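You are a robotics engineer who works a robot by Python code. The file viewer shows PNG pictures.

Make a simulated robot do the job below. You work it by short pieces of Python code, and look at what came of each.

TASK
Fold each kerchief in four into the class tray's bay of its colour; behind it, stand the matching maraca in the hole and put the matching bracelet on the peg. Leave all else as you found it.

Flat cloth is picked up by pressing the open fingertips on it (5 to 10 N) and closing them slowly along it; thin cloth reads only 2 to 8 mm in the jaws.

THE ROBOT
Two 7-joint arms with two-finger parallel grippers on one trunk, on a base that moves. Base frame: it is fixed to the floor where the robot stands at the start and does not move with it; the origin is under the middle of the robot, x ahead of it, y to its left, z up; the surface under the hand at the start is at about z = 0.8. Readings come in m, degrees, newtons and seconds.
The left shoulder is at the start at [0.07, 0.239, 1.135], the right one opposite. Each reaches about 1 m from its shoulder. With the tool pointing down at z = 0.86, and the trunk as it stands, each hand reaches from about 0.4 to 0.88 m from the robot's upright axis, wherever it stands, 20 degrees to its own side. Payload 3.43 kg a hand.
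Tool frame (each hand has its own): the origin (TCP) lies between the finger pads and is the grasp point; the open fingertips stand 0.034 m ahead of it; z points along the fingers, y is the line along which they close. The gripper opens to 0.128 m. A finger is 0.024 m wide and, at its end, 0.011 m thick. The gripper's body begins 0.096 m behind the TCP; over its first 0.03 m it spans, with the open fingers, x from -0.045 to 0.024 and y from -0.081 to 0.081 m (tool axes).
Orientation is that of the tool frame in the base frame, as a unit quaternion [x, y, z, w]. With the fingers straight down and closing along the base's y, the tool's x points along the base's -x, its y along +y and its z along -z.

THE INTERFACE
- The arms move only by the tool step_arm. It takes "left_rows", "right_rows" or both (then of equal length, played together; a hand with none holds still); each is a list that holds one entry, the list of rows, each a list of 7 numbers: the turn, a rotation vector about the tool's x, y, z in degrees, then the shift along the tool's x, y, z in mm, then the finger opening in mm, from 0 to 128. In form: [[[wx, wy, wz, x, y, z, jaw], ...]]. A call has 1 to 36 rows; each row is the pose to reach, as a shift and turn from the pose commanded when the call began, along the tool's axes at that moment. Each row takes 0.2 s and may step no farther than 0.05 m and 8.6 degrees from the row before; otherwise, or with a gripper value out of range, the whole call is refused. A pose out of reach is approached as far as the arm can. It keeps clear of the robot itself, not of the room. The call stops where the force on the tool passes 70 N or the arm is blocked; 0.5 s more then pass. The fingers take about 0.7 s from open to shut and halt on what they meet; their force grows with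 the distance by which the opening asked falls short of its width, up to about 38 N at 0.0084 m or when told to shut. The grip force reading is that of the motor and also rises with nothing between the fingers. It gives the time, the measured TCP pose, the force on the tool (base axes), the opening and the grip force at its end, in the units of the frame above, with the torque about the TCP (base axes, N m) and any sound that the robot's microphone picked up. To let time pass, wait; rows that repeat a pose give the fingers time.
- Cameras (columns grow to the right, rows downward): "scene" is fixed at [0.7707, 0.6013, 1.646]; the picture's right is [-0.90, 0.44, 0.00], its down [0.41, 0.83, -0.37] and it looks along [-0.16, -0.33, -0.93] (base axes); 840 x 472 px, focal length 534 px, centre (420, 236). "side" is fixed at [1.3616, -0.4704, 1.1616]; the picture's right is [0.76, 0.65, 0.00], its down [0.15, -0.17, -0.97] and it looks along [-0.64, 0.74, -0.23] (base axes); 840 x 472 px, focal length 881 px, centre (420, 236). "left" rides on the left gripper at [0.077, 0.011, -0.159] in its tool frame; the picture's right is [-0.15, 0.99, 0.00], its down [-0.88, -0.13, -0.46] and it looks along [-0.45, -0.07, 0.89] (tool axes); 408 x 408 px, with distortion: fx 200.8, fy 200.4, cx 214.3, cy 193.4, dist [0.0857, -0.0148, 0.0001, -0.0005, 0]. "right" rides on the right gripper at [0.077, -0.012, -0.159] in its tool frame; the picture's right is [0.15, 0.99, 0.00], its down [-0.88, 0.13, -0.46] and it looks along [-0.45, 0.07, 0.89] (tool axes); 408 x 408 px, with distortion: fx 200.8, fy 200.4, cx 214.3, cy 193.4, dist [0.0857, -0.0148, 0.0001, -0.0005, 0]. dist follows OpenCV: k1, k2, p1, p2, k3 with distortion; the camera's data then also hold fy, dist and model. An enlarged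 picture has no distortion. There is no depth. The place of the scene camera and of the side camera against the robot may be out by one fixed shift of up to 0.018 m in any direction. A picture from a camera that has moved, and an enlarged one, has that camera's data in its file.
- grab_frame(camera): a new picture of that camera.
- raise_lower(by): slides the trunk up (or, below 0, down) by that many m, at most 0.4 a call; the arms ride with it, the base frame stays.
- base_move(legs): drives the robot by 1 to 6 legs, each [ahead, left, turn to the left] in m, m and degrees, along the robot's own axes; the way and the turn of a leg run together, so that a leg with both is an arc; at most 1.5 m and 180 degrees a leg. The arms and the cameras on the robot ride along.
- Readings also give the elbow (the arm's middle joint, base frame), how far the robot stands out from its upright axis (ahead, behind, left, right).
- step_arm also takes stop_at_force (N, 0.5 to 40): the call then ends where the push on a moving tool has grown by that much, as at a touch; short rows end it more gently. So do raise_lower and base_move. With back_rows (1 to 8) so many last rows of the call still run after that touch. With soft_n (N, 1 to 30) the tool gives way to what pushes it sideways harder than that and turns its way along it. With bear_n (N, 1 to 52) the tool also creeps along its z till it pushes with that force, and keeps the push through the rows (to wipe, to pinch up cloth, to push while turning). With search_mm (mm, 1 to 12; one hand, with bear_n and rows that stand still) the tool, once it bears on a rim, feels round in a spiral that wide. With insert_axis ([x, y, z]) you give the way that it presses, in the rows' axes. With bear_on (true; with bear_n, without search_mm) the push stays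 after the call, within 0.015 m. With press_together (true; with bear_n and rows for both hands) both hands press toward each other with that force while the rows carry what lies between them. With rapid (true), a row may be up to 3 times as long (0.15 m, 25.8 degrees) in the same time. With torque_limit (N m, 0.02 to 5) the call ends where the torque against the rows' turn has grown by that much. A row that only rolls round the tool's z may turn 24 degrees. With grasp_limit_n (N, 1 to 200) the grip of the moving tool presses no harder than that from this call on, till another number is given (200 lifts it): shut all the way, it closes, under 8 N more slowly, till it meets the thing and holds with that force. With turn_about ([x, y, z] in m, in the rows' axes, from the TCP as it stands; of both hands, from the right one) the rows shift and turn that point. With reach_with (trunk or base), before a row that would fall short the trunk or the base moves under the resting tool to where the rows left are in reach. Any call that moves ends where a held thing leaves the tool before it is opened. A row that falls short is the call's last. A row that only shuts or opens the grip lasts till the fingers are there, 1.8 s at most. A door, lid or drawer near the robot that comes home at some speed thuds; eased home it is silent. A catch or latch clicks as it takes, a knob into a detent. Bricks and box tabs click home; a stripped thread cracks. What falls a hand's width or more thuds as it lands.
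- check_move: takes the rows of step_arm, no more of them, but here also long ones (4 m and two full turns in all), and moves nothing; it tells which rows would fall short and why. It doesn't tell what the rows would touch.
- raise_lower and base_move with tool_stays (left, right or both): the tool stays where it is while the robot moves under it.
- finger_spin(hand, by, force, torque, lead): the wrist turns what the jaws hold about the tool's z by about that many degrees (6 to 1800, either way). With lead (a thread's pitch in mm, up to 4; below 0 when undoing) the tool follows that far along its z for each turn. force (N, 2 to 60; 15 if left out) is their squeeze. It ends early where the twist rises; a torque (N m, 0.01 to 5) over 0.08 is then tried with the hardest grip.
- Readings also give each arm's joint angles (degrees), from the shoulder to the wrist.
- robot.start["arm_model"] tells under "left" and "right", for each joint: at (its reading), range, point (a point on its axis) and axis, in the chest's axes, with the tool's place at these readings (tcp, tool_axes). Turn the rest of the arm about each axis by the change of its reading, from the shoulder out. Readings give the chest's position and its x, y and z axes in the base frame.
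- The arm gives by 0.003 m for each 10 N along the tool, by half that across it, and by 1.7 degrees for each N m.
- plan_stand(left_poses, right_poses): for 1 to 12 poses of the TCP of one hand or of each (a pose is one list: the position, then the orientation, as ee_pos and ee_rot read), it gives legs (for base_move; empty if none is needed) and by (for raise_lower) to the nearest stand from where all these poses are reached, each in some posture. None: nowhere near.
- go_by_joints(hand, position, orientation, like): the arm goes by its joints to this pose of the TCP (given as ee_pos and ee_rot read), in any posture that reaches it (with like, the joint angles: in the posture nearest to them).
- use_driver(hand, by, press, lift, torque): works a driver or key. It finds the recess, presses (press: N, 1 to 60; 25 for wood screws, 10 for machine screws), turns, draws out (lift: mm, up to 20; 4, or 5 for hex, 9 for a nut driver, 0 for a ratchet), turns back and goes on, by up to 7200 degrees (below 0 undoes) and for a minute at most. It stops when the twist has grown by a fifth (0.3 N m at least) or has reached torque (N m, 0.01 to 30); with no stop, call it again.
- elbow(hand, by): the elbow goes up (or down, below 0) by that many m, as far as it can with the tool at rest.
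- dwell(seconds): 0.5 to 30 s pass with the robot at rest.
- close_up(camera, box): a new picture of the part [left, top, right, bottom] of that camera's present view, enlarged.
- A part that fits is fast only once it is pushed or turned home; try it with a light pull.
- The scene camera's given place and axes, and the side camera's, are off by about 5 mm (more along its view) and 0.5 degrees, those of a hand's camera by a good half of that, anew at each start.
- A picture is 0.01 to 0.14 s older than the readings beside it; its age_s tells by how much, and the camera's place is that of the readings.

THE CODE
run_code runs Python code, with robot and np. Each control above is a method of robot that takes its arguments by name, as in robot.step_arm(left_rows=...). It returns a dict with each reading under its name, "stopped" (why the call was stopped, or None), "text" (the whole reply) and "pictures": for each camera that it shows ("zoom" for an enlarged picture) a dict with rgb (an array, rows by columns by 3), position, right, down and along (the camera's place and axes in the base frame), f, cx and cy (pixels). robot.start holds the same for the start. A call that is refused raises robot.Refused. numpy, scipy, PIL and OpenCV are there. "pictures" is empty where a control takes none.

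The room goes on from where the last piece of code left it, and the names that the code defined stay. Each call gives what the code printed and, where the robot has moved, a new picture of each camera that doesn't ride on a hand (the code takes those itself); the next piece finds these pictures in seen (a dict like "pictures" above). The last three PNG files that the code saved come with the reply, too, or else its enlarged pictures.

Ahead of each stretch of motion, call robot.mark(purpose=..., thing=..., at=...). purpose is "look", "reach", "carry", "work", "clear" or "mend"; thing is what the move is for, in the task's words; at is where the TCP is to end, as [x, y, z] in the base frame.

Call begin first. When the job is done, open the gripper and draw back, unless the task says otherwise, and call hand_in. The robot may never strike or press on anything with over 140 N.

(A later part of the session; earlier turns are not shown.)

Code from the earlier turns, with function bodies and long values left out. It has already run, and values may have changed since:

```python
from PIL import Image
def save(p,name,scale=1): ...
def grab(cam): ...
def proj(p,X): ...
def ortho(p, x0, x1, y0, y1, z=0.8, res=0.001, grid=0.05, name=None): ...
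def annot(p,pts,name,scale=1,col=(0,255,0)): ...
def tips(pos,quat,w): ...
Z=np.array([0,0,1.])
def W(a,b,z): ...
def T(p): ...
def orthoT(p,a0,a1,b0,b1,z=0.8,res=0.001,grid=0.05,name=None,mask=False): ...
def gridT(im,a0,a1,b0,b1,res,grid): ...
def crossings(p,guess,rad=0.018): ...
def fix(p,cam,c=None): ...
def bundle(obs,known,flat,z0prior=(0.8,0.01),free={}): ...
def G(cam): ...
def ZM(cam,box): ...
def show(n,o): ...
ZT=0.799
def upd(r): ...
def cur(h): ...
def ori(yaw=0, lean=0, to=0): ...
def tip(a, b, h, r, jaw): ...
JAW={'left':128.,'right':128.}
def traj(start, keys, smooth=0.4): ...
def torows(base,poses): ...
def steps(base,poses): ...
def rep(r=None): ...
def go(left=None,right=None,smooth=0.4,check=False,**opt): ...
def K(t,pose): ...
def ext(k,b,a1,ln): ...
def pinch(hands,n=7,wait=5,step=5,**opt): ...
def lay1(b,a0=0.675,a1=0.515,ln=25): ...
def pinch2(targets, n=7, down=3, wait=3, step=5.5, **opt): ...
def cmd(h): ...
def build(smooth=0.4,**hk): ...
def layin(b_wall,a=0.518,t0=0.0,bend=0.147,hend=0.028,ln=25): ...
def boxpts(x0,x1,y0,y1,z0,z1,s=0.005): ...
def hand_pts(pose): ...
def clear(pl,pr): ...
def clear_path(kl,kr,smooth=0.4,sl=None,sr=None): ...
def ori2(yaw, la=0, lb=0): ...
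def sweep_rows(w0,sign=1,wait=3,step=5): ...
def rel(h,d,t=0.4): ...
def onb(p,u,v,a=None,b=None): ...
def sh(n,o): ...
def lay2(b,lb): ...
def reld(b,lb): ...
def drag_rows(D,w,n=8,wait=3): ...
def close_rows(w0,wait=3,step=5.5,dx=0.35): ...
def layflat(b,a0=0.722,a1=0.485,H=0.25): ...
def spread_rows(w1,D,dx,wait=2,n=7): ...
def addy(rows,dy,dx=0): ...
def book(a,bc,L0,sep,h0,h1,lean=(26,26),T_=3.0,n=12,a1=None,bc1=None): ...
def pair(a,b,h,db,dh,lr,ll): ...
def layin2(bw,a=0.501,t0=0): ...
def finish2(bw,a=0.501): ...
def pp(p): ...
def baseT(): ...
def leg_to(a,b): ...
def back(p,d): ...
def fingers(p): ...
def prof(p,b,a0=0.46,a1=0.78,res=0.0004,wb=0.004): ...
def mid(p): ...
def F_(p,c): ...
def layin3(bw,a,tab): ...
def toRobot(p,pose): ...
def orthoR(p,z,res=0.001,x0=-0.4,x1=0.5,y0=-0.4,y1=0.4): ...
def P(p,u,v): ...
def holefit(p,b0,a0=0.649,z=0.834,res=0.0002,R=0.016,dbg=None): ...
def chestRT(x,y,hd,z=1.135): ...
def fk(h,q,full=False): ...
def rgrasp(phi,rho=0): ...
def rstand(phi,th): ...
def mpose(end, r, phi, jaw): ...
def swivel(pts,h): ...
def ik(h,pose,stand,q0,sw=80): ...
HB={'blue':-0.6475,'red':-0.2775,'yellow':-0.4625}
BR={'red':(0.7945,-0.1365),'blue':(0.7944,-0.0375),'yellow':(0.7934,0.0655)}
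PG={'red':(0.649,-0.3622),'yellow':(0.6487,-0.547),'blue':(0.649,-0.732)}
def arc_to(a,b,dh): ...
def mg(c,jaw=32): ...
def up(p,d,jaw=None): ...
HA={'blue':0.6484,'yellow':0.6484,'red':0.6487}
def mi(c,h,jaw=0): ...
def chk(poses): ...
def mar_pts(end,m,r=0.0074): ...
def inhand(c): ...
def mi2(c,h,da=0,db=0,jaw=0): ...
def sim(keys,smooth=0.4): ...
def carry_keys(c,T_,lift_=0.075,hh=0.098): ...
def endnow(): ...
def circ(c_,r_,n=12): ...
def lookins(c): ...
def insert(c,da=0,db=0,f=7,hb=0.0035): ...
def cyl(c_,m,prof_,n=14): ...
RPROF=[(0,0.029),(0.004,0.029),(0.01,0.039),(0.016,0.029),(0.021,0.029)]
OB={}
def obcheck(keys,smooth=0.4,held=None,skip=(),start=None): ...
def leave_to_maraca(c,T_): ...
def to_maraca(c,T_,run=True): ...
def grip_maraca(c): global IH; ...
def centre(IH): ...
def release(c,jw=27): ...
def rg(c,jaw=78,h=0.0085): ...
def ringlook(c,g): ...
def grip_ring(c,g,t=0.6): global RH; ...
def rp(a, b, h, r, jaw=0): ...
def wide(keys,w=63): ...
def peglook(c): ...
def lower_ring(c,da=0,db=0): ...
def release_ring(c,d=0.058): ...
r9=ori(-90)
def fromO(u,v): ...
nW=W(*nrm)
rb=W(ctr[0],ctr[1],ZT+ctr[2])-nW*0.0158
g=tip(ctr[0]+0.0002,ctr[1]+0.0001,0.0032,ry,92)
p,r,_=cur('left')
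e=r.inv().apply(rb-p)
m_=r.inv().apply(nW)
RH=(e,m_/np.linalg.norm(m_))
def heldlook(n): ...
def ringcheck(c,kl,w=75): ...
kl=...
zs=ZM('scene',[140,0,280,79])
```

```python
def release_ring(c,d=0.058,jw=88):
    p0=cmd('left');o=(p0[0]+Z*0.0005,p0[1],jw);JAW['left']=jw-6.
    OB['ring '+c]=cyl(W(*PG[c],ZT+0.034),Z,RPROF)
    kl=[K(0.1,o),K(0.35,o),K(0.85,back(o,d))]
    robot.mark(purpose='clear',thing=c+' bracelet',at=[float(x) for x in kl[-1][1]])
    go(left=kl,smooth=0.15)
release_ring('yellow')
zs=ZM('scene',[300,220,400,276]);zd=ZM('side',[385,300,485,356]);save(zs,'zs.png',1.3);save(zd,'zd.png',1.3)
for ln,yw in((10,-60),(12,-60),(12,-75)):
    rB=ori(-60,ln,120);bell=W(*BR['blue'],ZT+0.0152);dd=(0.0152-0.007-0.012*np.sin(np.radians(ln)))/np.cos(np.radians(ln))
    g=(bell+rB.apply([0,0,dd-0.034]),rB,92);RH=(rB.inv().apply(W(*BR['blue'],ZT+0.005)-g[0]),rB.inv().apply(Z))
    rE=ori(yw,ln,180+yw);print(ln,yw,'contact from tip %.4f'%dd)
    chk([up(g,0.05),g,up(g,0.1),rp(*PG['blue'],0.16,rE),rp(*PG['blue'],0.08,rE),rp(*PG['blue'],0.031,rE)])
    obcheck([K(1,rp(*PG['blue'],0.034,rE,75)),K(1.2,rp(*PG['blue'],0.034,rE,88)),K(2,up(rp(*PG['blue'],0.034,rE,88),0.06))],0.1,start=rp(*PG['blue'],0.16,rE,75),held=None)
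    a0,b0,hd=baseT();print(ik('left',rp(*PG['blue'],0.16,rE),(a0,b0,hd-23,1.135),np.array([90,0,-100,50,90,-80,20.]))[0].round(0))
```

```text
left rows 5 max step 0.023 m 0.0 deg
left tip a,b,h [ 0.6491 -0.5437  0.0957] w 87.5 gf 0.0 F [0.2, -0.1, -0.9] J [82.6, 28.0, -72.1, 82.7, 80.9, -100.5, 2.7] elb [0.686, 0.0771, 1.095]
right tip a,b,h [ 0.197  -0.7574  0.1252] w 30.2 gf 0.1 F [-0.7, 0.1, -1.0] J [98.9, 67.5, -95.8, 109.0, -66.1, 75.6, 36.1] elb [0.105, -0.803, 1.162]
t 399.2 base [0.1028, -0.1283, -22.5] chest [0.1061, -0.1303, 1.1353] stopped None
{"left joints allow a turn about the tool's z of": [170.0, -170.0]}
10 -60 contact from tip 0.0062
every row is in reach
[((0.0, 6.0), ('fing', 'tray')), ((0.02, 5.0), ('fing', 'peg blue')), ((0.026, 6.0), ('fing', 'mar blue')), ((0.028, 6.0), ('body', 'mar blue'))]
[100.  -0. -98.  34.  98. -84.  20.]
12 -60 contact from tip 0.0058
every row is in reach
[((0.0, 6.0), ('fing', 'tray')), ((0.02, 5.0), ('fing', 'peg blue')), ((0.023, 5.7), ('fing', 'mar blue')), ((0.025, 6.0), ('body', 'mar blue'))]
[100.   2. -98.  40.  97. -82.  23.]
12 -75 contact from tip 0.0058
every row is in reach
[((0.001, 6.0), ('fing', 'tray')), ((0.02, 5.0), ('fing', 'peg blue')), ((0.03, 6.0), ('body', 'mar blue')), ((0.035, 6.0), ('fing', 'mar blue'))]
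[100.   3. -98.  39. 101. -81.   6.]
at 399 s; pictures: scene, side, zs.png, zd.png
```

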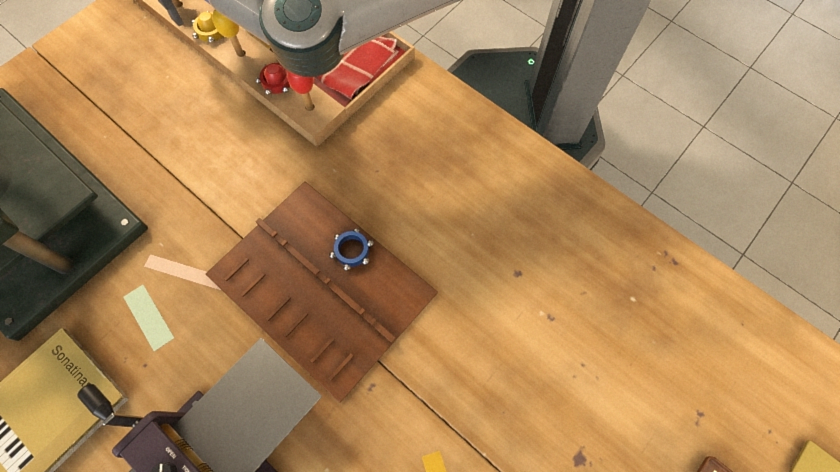

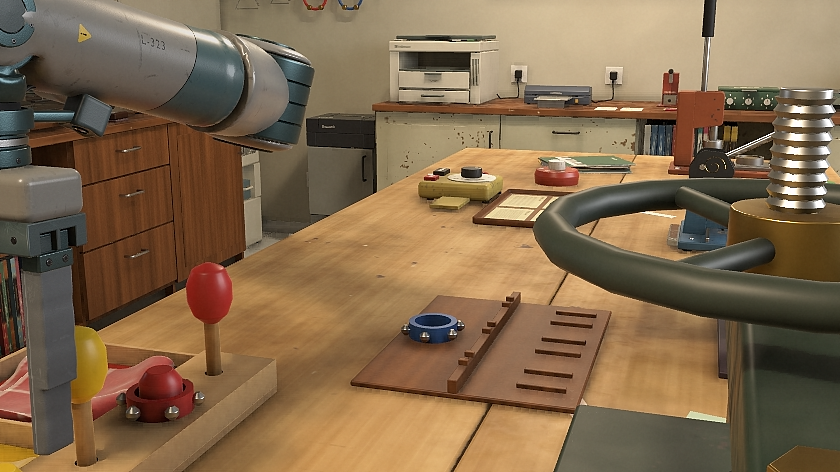

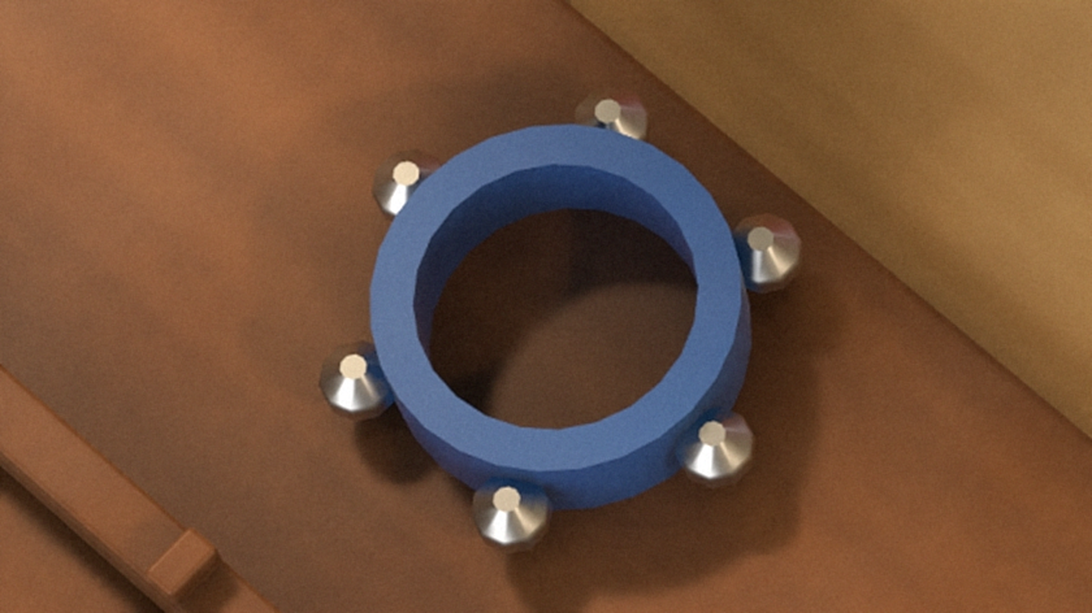

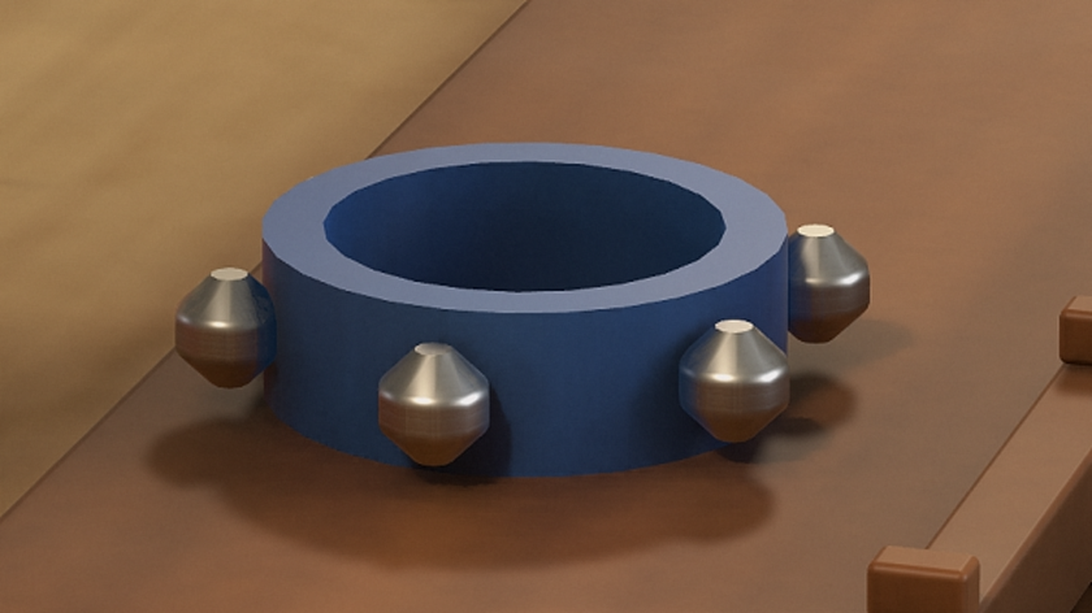

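```python
k=1/1.3
b1=sh('bell 30',[(zs,507*k,498*k),(zd,816*k,230*k)]);b2=sh('bell 210',[(zs,607*k,110*k),(zd,229*k,273*k)])
cB=(b1+b2)/2;an=np.degrees(np.arctan2(*(b1-b2)[1::-1]));print(cB,an)
BR['blue']=(cB[0],cB[1]);ln=11
rB=ori(an-90,ln,an+90);bell=W(cB[0],cB[1],ZT+0.0152);dd=0.0064
g=(bell+rB.apply([-0.0015,0,dd-0.034]),rB,92);print('lowest corner',(fingers(g)[:,2].min()-ZT).round(4))
kl=[K(0.6,tip(0.745,-0.535,0.105,ori(-92,3,90),88)),K(0.95,tip(0.775,-0.46,0.10,ori(-86,4,95),88)),K(2.7,(g[0]+W(-0.004,-0.01,0.06),rB,92)),K(3.0,back(g,0.035))]
obcheck(kl+[K(3.6,g)]);ck=robot.check_move(**build(0.4,left=kl))['text'];print(ck)
if 'every row' in ck:
    robot.mark(purpose='reach',thing='blue bracelet',at=[float(x) for x in g[0]])
    go(left=kl)
    Lz=ZM('left',[110,100,320,310]);gg=(g[0]-rB.apply([0,0,dd]),g[1],74.4)
    annot(Lz,np.vstack([fingers(gg),[gg[0]+rB.apply([0,s_*0.0372,0.034]) for s_ in(1,-1)]]),'l.png',2)
```

```text
bell 30 [ 0.8219 -0.0208  0.0217] [0.0002, 0.0002]
bell 210 [ 0.7666 -0.0529  0.0215] [0.0001, 0.0001]
[ 0.79427124 -0.03685854  0.0216198 ] 30.13235085353009
lowest corner 0.0069
[((0.009, 20.0), ('fing', 'ring blue')), ((0.027, 2.3), ('fing', 'peg yellow')), ((0.033, 4.7), ('fing', 'mar yellow'))]
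left rows 17 max step 0.047 m 3.3 deg
every row is in reach
left rows 17 max step 0.047 m 3.3 deg
left tip a,b,h [ 0.7904 -0.0333  0.0397] w 90.6 gf 0.1 F [0.2, -0.8, -0.7] J [65.0, 97.9, -73.5, 109.0, 91.5, -69.8, -2.9] elb [0.403, 0.471, 1.157]
right tip a,b,h [ 0.198  -0.7563  0.1258] w 30.2 gf 0.0 F [-0.5, -0.1, -1.3] J [98.7, 67.3, -95.8, 108.6, -66.1, 75.5, 35.9] elb [0.107, -0.803, 1.163]
t 404.1 base [0.1028, -0.1283, -22.5] chest [0.105, -0.1279, 1.1359] stopped None
{"left joints allow a turn about the tool's z of": [170.0, -170.0]}
at 404 s; pictures: scene, side, l.png
```

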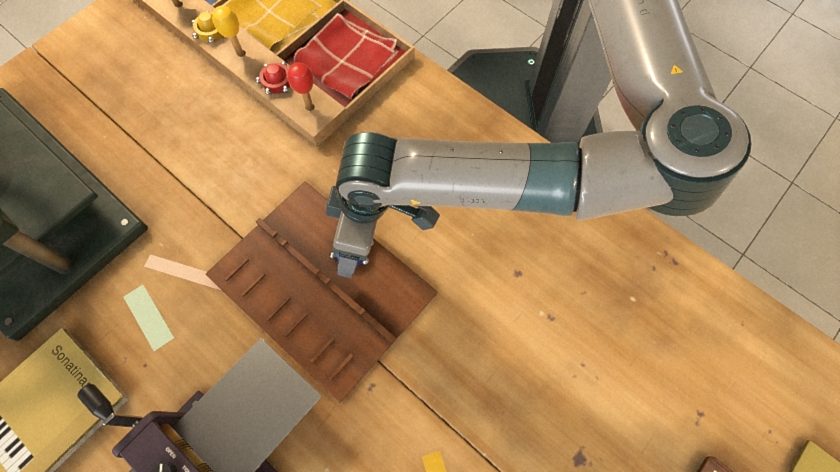

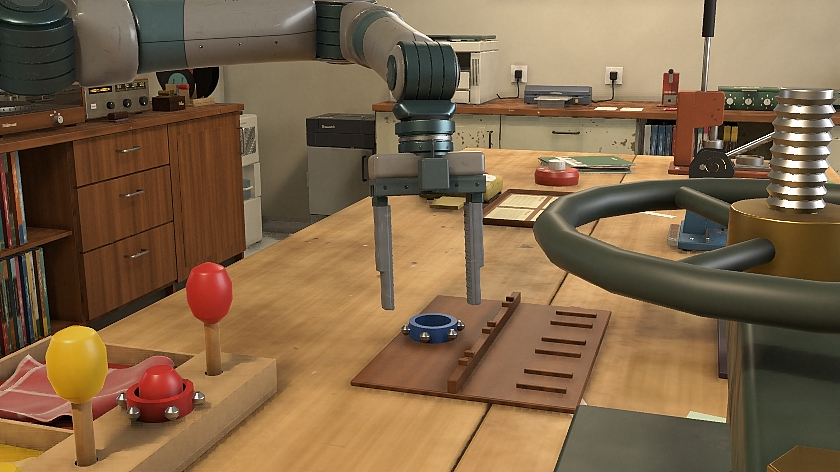

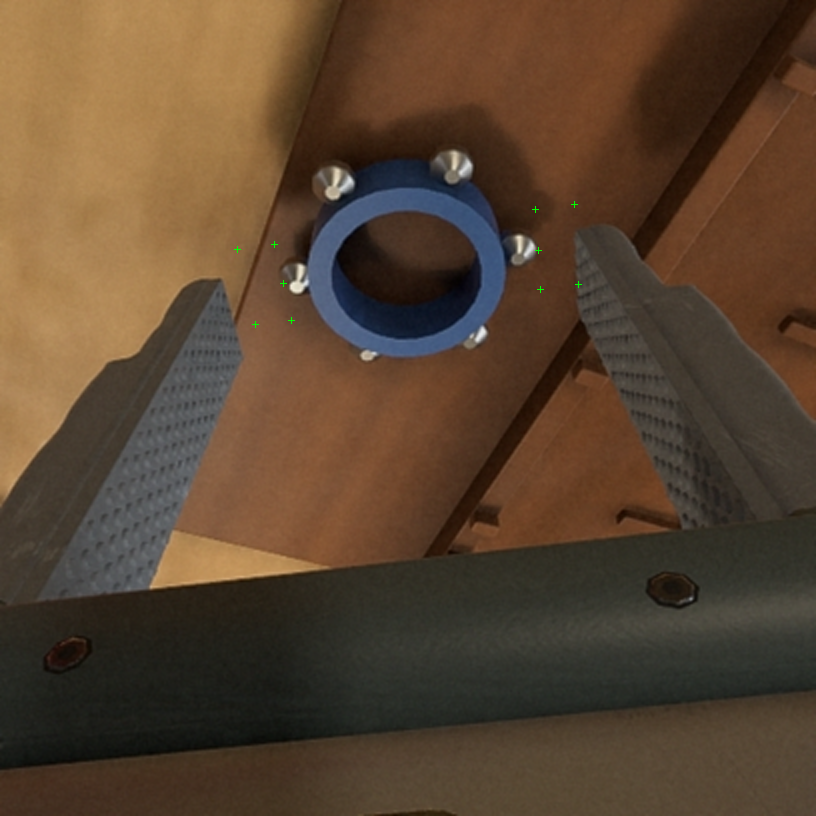

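```python
robot.mark(purpose='reach',thing='blue bracelet',at=[float(x) for x in g[0]])
go(left=[K(0.7,(g[0],g[1],86))],smooth=0.2)
print((T(cur('left')[0]-g[0])*1000).round(1))
go(left=[K(0.2,(g[0],g[1],80)),K(0.4,(g[0],g[1],0))],smooth=0.0,grasp_limit_n=24)
print((T(cur('left')[0]-g[0])*1000).round(1))
p,r,_=cur('left');e=r.inv().apply(W(cB[0],cB[1],ZT+0.0055)-p);e[1]=0;m_=r.inv().apply(Z);m_[1]=0;RH=(e,m_/np.linalg.norm(m_));print(RH)
heldlook('l0.png');zd=ZM('side',[385,300,485,356]);save(zd,'zd.png',1.3)
```

```text
left rows 5 max step 0.009 m 0.1 deg
left tip a,b,h [ 0.7955 -0.0395  0.0092] w 87.5 gf 0.1 F [0.7, 0.1, -0.2] J [62.8, 96.1, -75.5, 107.8, 89.2, -65.9, -2.2] elb [0.415, 0.467, 1.15]
right tip a,b,h [ 0.1981 -0.7563  0.1258] w 30.2 gf 0.1 F [-0.5, 0.2, -1.2] J [98.7, 67.3, -95.8, 108.7, -66.1, 75.5, 35.9] elb [0.107, -0.803, 1.163]
t 405.5 base [0.1029, -0.1283, -22.5] chest [0.1051, -0.1279, 1.1359] stopped None
{"left joints allow a turn about the tool's z of": [170.0, -170.0]}
[-0.2 -0.2 -0.1]
left rows 2 max step 0.000 m 0.3 deg
left tip a,b,h [ 0.7952 -0.0386  0.0088] w 74.6 gf 22.2 F [0.3, -0.4, -0.7] J [62.7, 95.9, -75.3, 107.8, 88.9, -66.6, -1.9] elb [0.416, 0.466, 1.149]
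right tip a,b,h [ 0.1979 -0.7562  0.1259] w 30.2 gf 0.0 F [-0.7, 0.0, -1.1] J [98.7, 67.3, -95.8, 108.6, -66.1, 75.5, 35.9] elb [0.107, -0.803, 1.163]
t 406.6 base [0.1028, -0.1283, -22.5] chest [0.1049, -0.1279, 1.1359] stopped None
{"left joints allow a turn about the tool's z of": [170.0, -170.0]}
[-0.4  0.3 -0.4]
(array([0.00256544, 0.        , 0.03685709]), array([-0.18387711,  0.        , -0.98294924]))
at 407 s; pictures: scene, side, l0.png, zd.png
```

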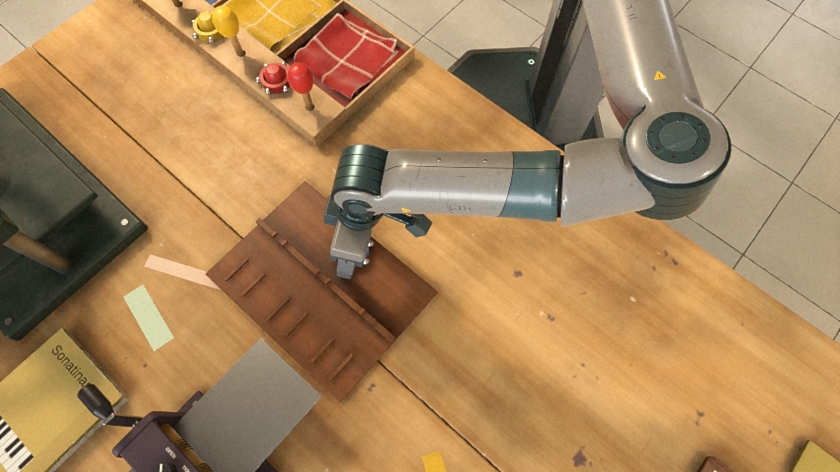

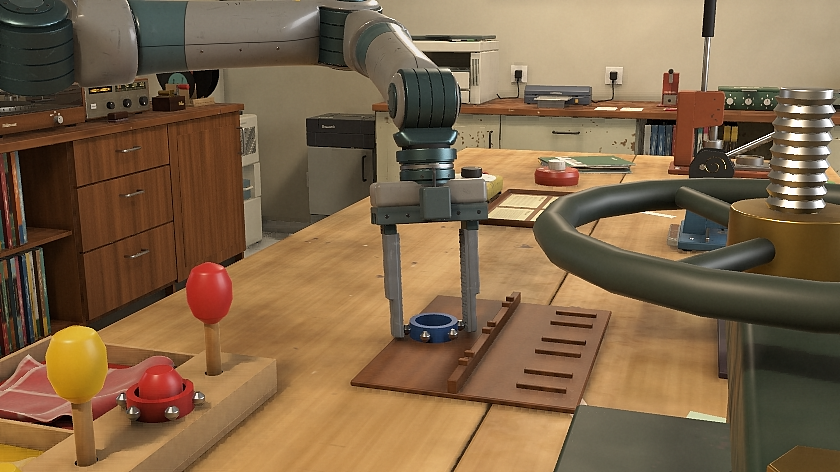

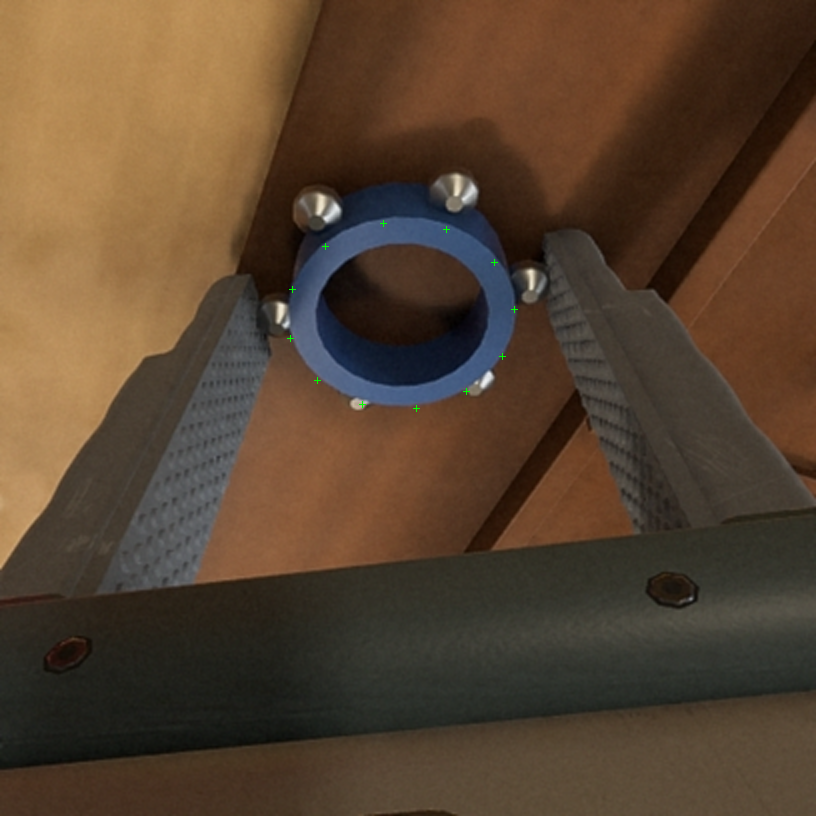

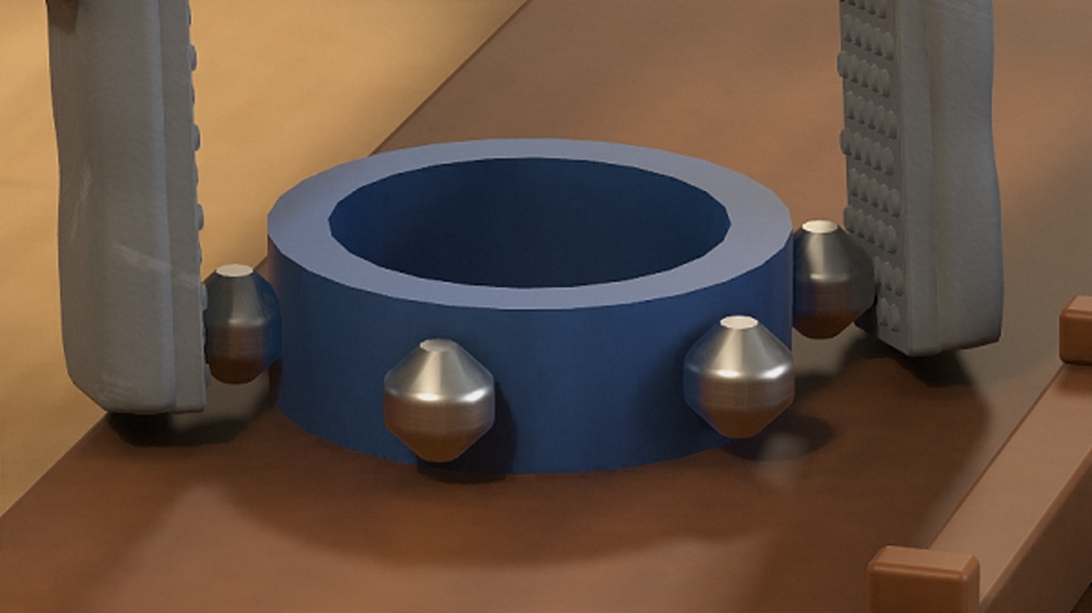

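```python
RH=(RH[0]+np.array([0.0008,0,0]),RH[1])
p0=cmd('left');rE=ori(-70,11,110)
kl=[K(0.55,up(p0,0.055)),K(2.3,rp(0.72,-0.38,0.168,ori(-65,11,115))),K(4.0,rp(0.652,-0.722,0.170,rE)),K(4.3,rp(*PG['blue'],0.145,rE)),K(4.9,rp(*PG['blue'],0.082,rE))]
if ringcheck('blue',kl):
    robot.mark(purpose='carry',thing='blue bracelet',at=[float(x) for x in rp(*PG['blue'],0.034,rE)[0]])
    go(left=kl);Lz=peglook('blue')
```

```text
[((0.021, 27.0), ('held', 'peg blue')), ((0.025, 24.7), ('held', 'mar blue')), ((0.027, 14.3), ('fing', 'mar yellow')), ((0.029, 9.7), ('fing', 'mar red')), ((0.029, 27.0), ('fing', 'peg blue')), ((0.031, 18.7), ('fing', 'mar blue')), ((0.032, 14.7), ('held', 'mar yellow'))]
left rows 27 max step 0.042 m 0.6 deg
every row is in reach
left rows 27 max step 0.042 m 0.6 deg
left tip a,b,h [ 0.6504 -0.734   0.0875] w 74.6 gf 22.3 F [-0.1, -1.1, -0.2] J [85.6, 2.6, -71.4, 41.9, 70.5, -87.9, 12.7] elb [0.65, -0.108, 1.113]
right tip a,b,h [ 0.197  -0.7573  0.1253] w 30.2 gf 0.0 F [-0.3, 0.3, -0.8] J [98.7, 67.5, -95.4, 109.1, -66.2, 75.7, 36.3] elb [0.105, -0.803, 1.162]
t 413.2 base [0.1028, -0.1283, -22.5] chest [0.1061, -0.131, 1.1352] stopped None
{"left joints allow a turn about the tool's z of": [180.0, -160.0]}
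ring [ 0.6494 -0.7314  0.0841]
at 413 s; pictures: scene, side, l.png
```

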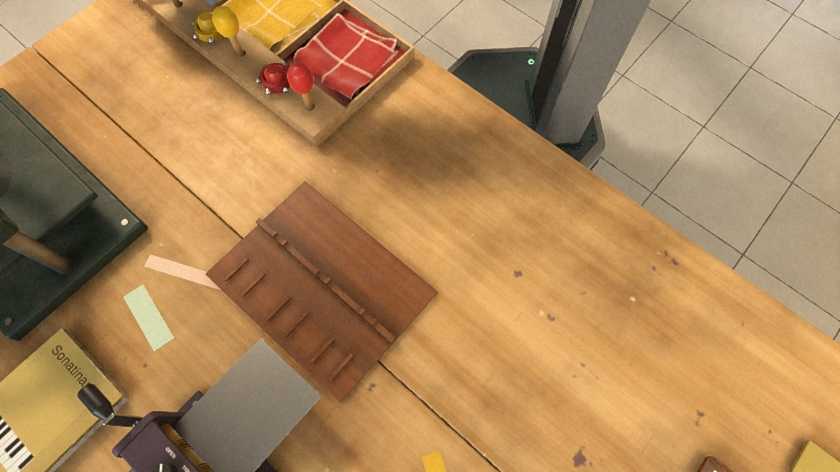

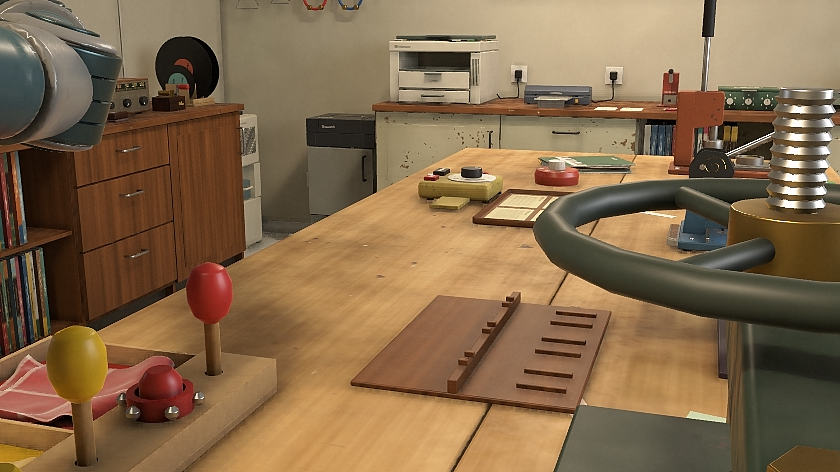

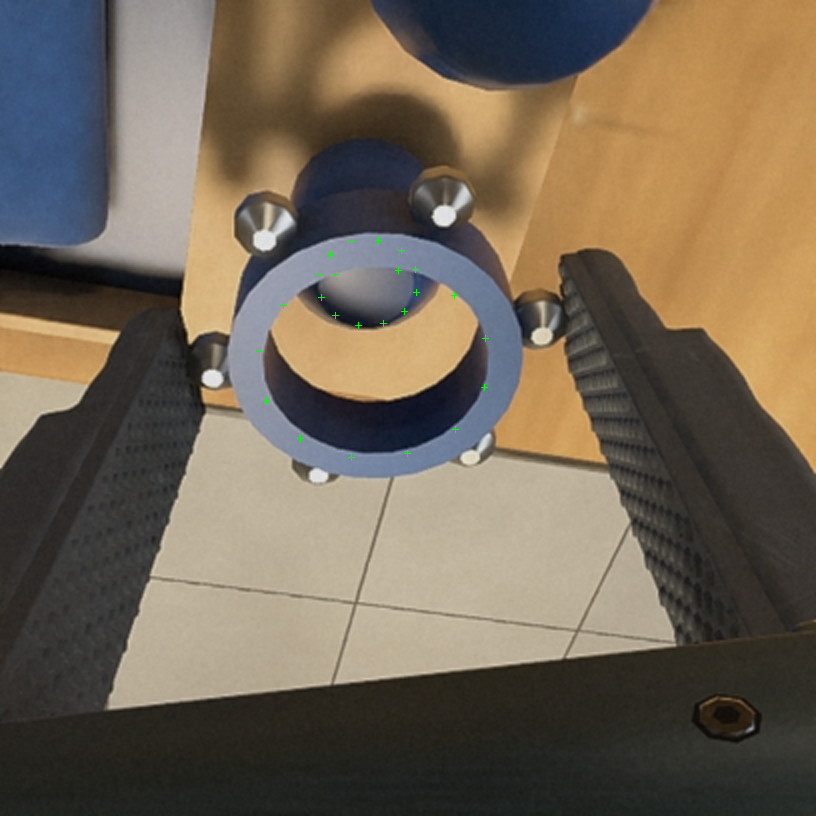

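```python
lower_ring('blue',-0.0003,0)
save(ZM('left',[120,60,320,260]),'l.png',1.8)
```

```text
left rows 11 max step 0.006 m 0.0 deg
left tip a,b,h [ 0.6492 -0.735   0.0381] w 74.6 gf 22.5 F [1.1, -1.0, 3.7] J [82.5, 2.6, -74.1, 41.4, 70.8, -83.5, 12.7] elb [0.648, -0.108, 1.089]
right tip a,b,h [ 0.1968 -0.7573  0.1255] w 30.2 gf 0.1 F [-0.4, 0.1, -1.1] J [98.6, 67.5, -95.4, 109.1, -66.2, 75.7, 36.3] elb [0.105, -0.803, 1.162]
t 415.6 base [0.1029, -0.1283, -22.5] chest [0.1058, -0.131, 1.1356] stopped None
{"left joints allow a turn about the tool's z of": [180.0, -160.0]}
ring [ 0.6483 -0.7324  0.0347]
at 416 s; pictures: scene, side, l.png
```

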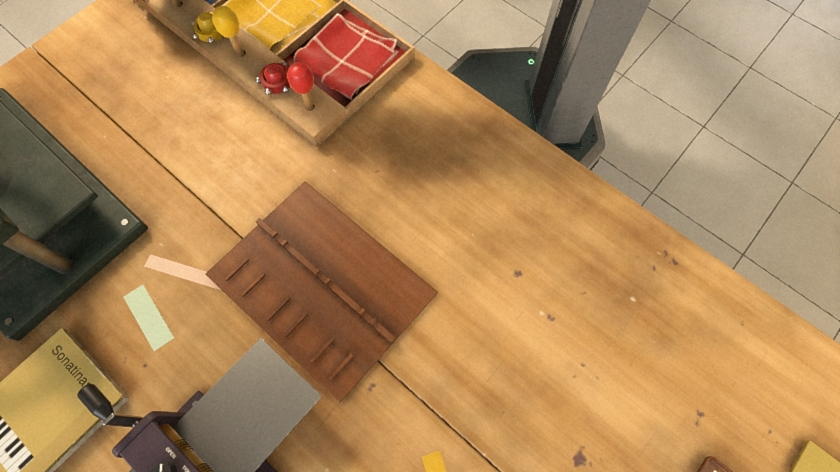

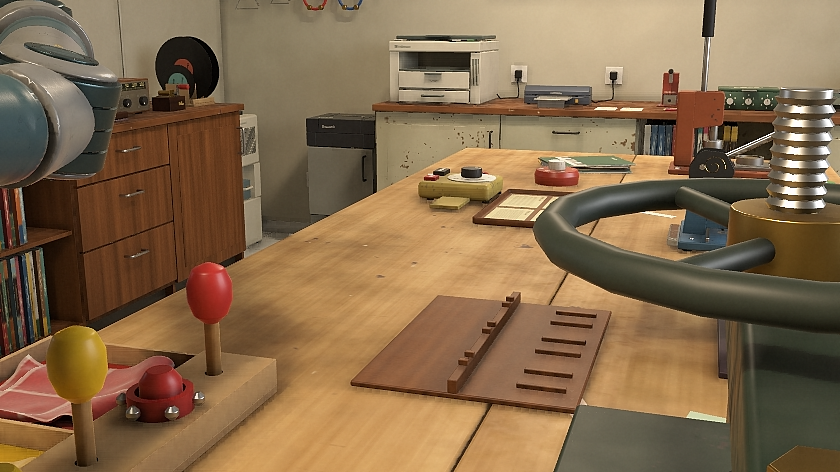

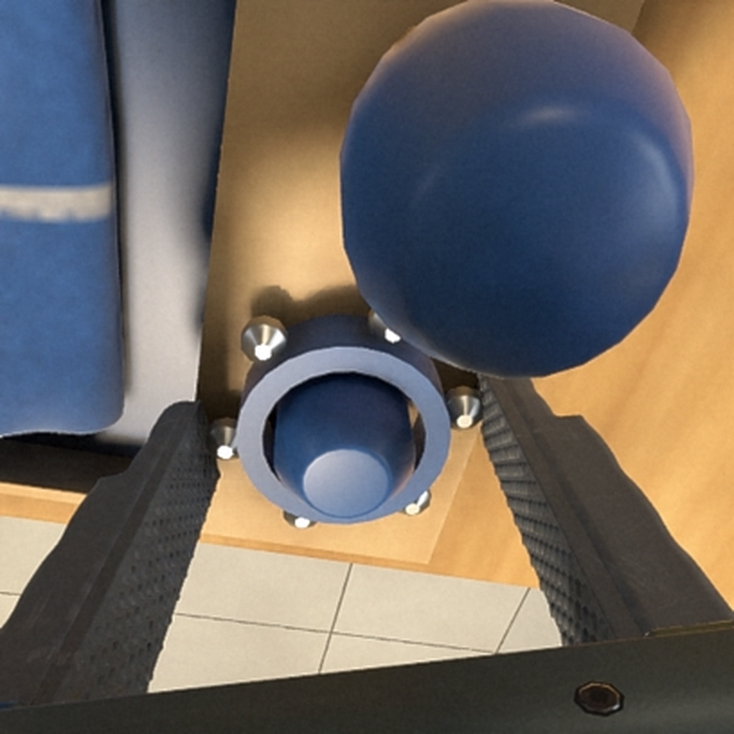

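```python
p0=cmd('left');o=(p0[0]+Z*0.001,p0[1],88);JAW['left']=82.
OB['ring blue']=cyl(W(*PG['blue'],ZT+0.034),Z,RPROF)
kl=[K(0.1,o),K(0.35,o),K(0.95,up(o,0.07)),K(1.45,tip(0.60,-0.725,0.18,ori(-68,9,110),88)),K(2.4,tip(0.49,-0.60,0.23,ori(-55,0,0),88))]
obcheck(kl,0.25);ck=robot.check_move(**build(0.25,left=kl))['text'];print(ck)
if 'every row' in ck:
    robot.mark(purpose='clear',thing='blue bracelet',at=[float(x) for x in kl[-1][1]])
    go(left=kl,smooth=0.25)
    Lf=G('left');save(Lf,'l.png',2)
    zs=ZM('scene',[120,0,430,174]);save(zs,'zs.png',1.6)
    save(G('right'),'r.png',2)
```

```text
[((0.0, 1.3), ('fing', 'tray')), ((0.004, 0.3), ('fing', 'ring blue')), ((0.023, 0.3), ('fing', 'peg blue')), ((0.031, 1.0), ('body', 'mar blue')), ((0.033, 0.3), ('fing', 'mar blue'))]
left rows 14 max step 0.036 m 3.3 deg
every row is in reach
left rows 14 max step 0.036 m 3.3 deg
left tip a,b,h [ 0.4902 -0.6     0.229 ] w 88.3 gf 0.0 F [0.5, -0.1, 0.1] J [103.6, 13.7, -85.1, 82.2, 102.1, -99.7, 60.6] elb [0.665, -0.026, 1.238]
right tip a,b,h [ 0.1971 -0.7575  0.1252] w 30.2 gf 0.0 F [-0.4, -0.2, -1.0] J [98.7, 67.5, -95.4, 109.0, -66.1, 75.8, 36.2] elb [0.106, -0.803, 1.161]
t 420.1 base [0.1028, -0.1283, -22.5] chest [0.1058, -0.1308, 1.1347] stopped None
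{"left joints allow a turn about the tool's z of": [230.0, -110.0]}
at 420 s; pictures: scene, side, l.png, zs.png, r.png
```

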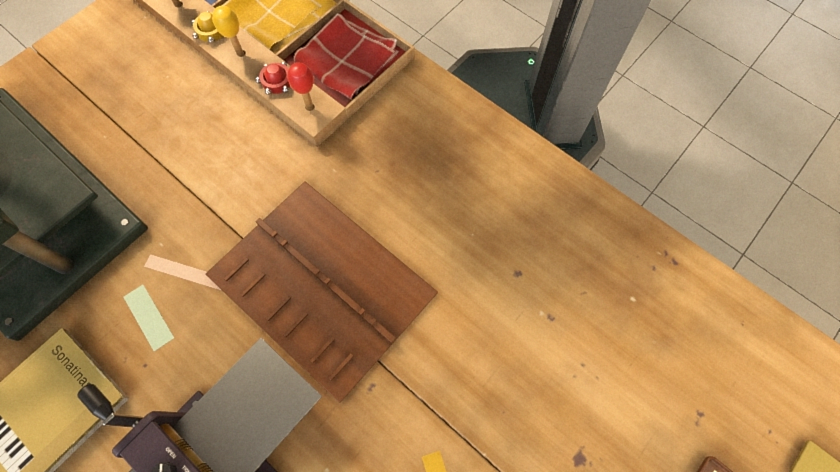

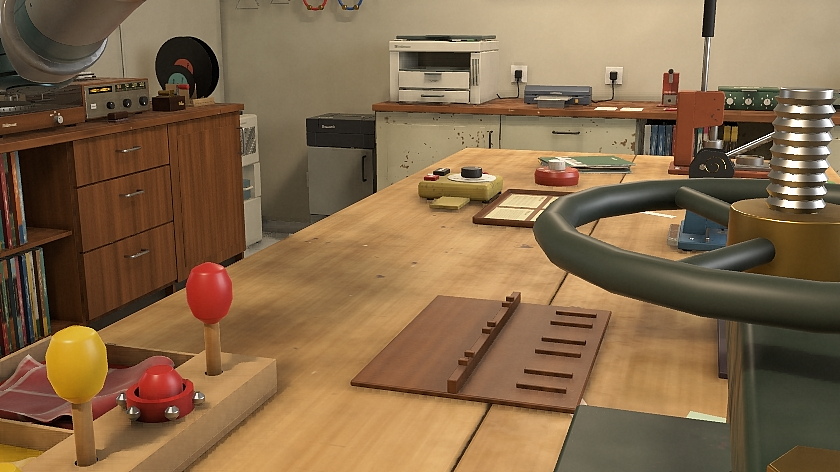

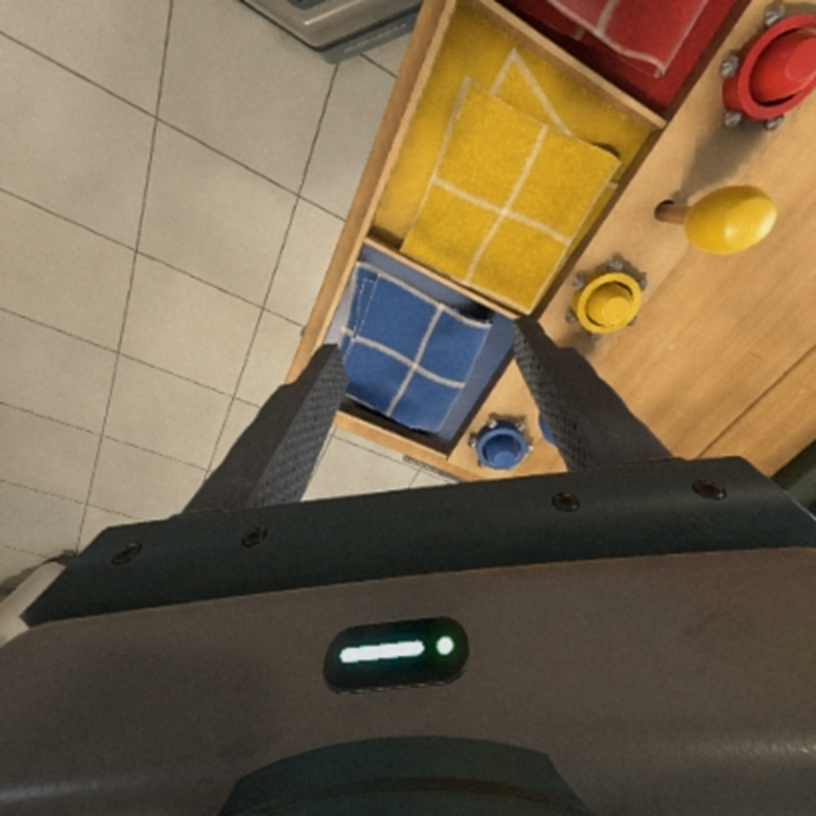

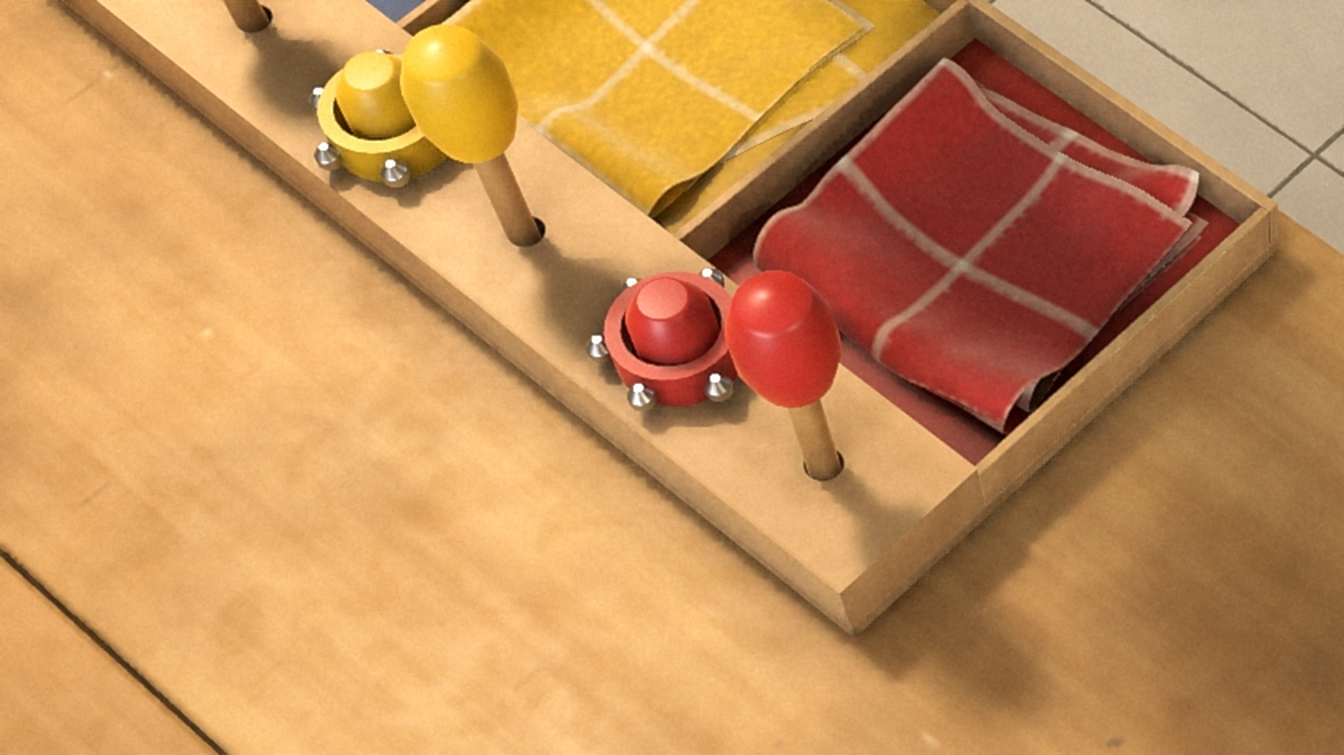

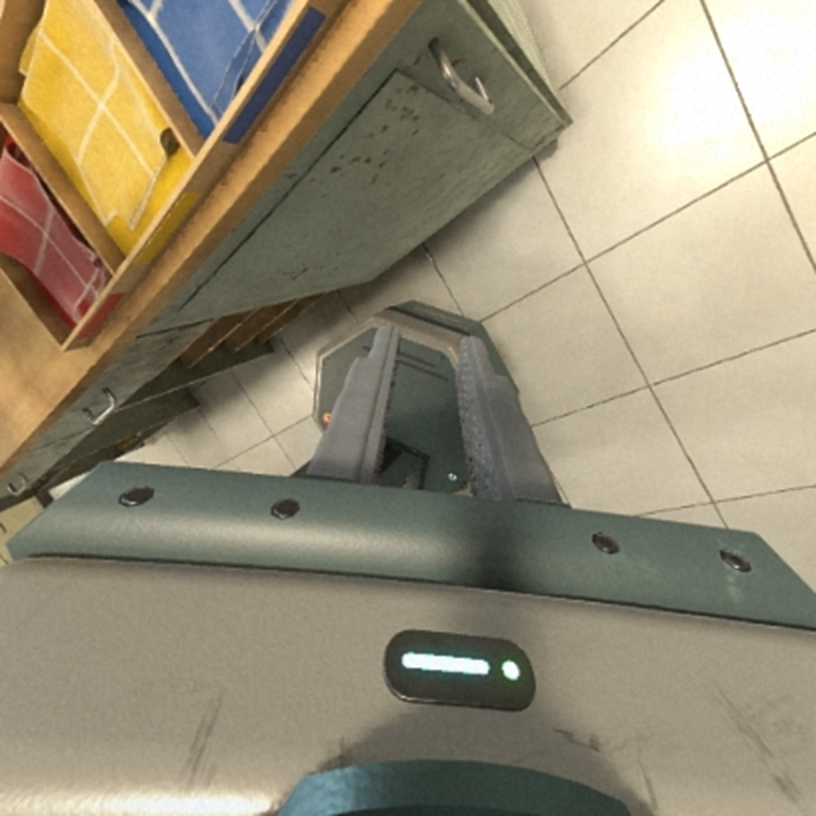

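```python
Lz=ZM('left',[180,0,350,170]);save(Lz,'l.png',2.2)
Rz=ZM('right',[0,0,150,150]);save(Rz,'r.png',2.2)
orthoT(Lz,0.41,0.63,-0.62,-0.40,z=ZT+0.011,res=0.00025,grid=0.02,name='o1.png')
```

```text
at 420 s; pictures: l.png, r.png, o1.png
```

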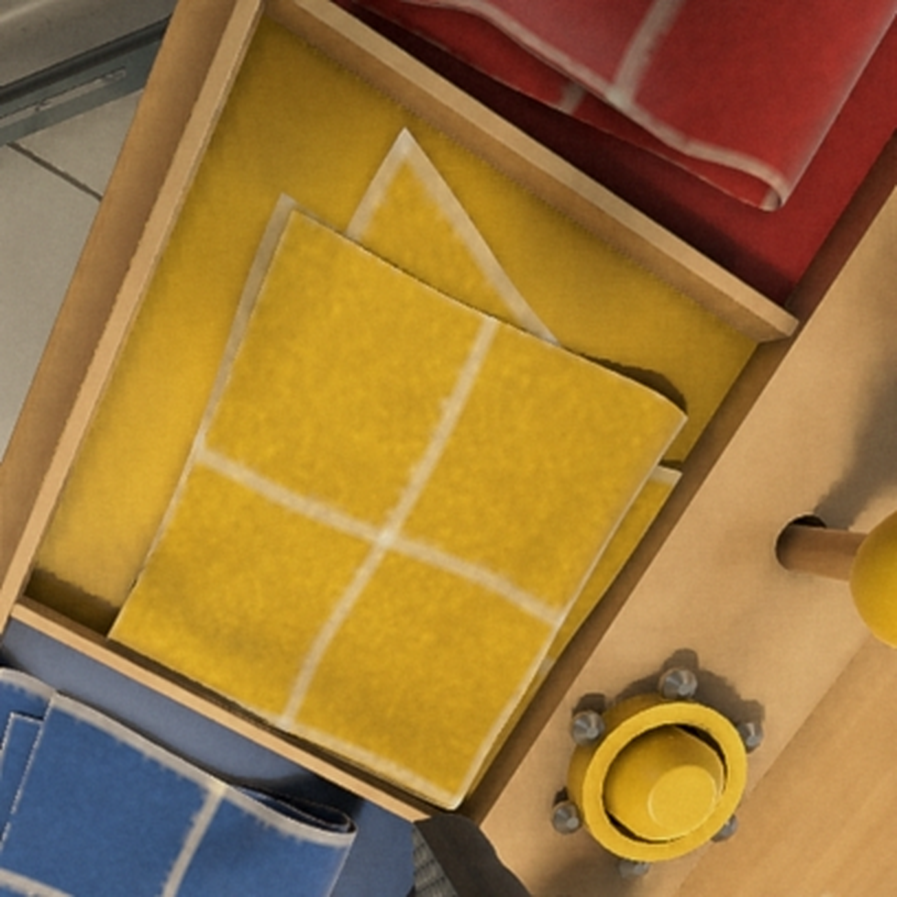

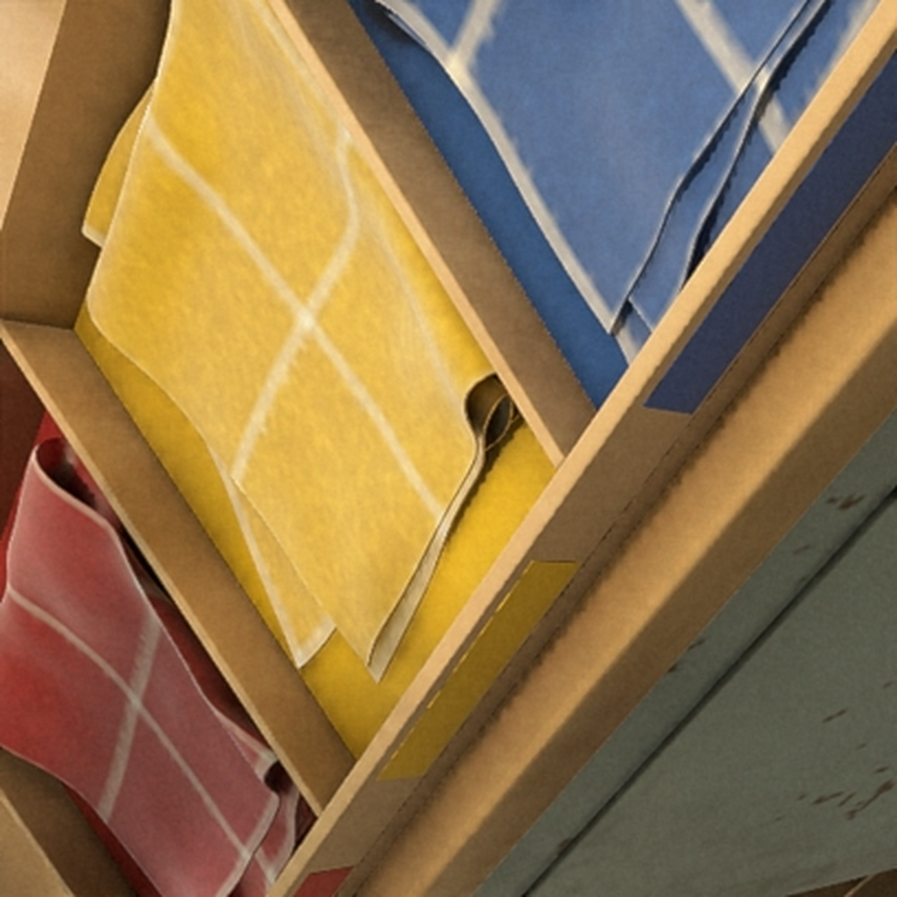

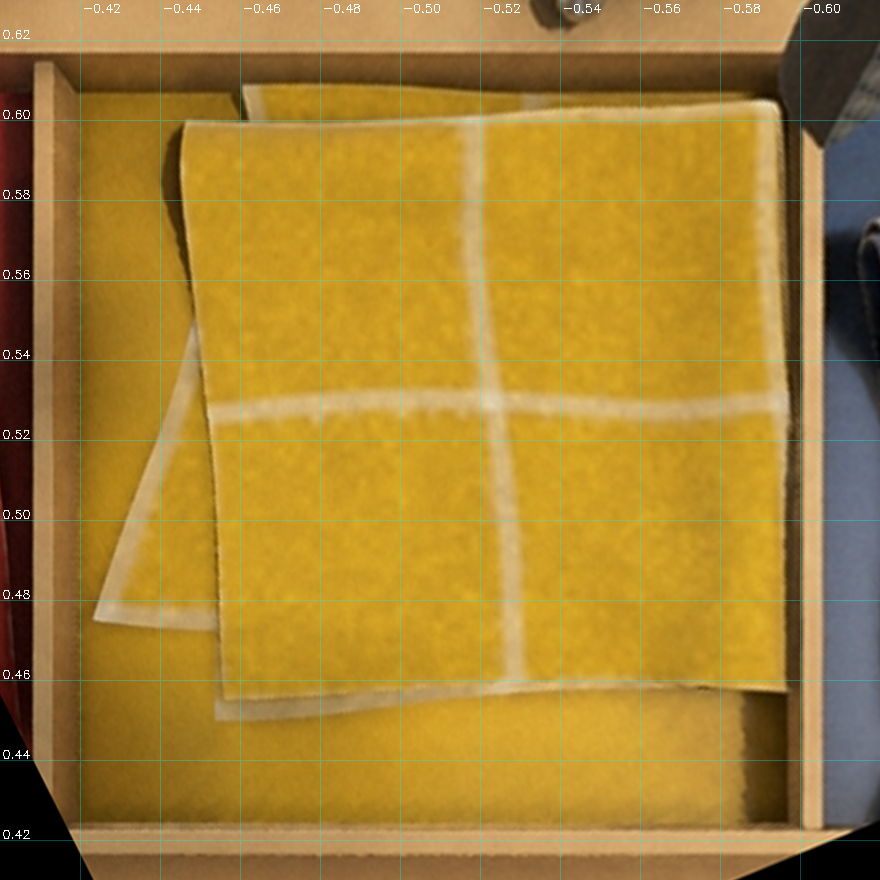

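```python
s0=robot.start['pictures']['scene']['rgb'];d0=robot.start['pictures']['side']['rgb'];s1=grab('scene')['rgb'];d1=grab('side')['rgb']
Image.fromarray(np.vstack([np.hstack([s0,s1]),np.hstack([d0,d1])])).save('cmp.png')
Lz=ZM('left',[150,110,310,270]);save(Lz,'l.png',2)
zs=ZM('scene',[150,0,340,125])
for nm,b0 in HB.items(): print(nm,proj(zs,W(HA[nm],b0,ZT+0.034)).round(0))
annot(zs,[W(HA[c],HB[c],ZT+0.034) for c in HB]+[W(*PG[c],ZT+0.071) for c in PG],'zs.png',1.4)
```

```text
blue [[171.  17.]]
red [[666. 404.]]
yellow [[408. 201.]]
at 420 s; pictures: cmp.png, l.png, zs.png
```

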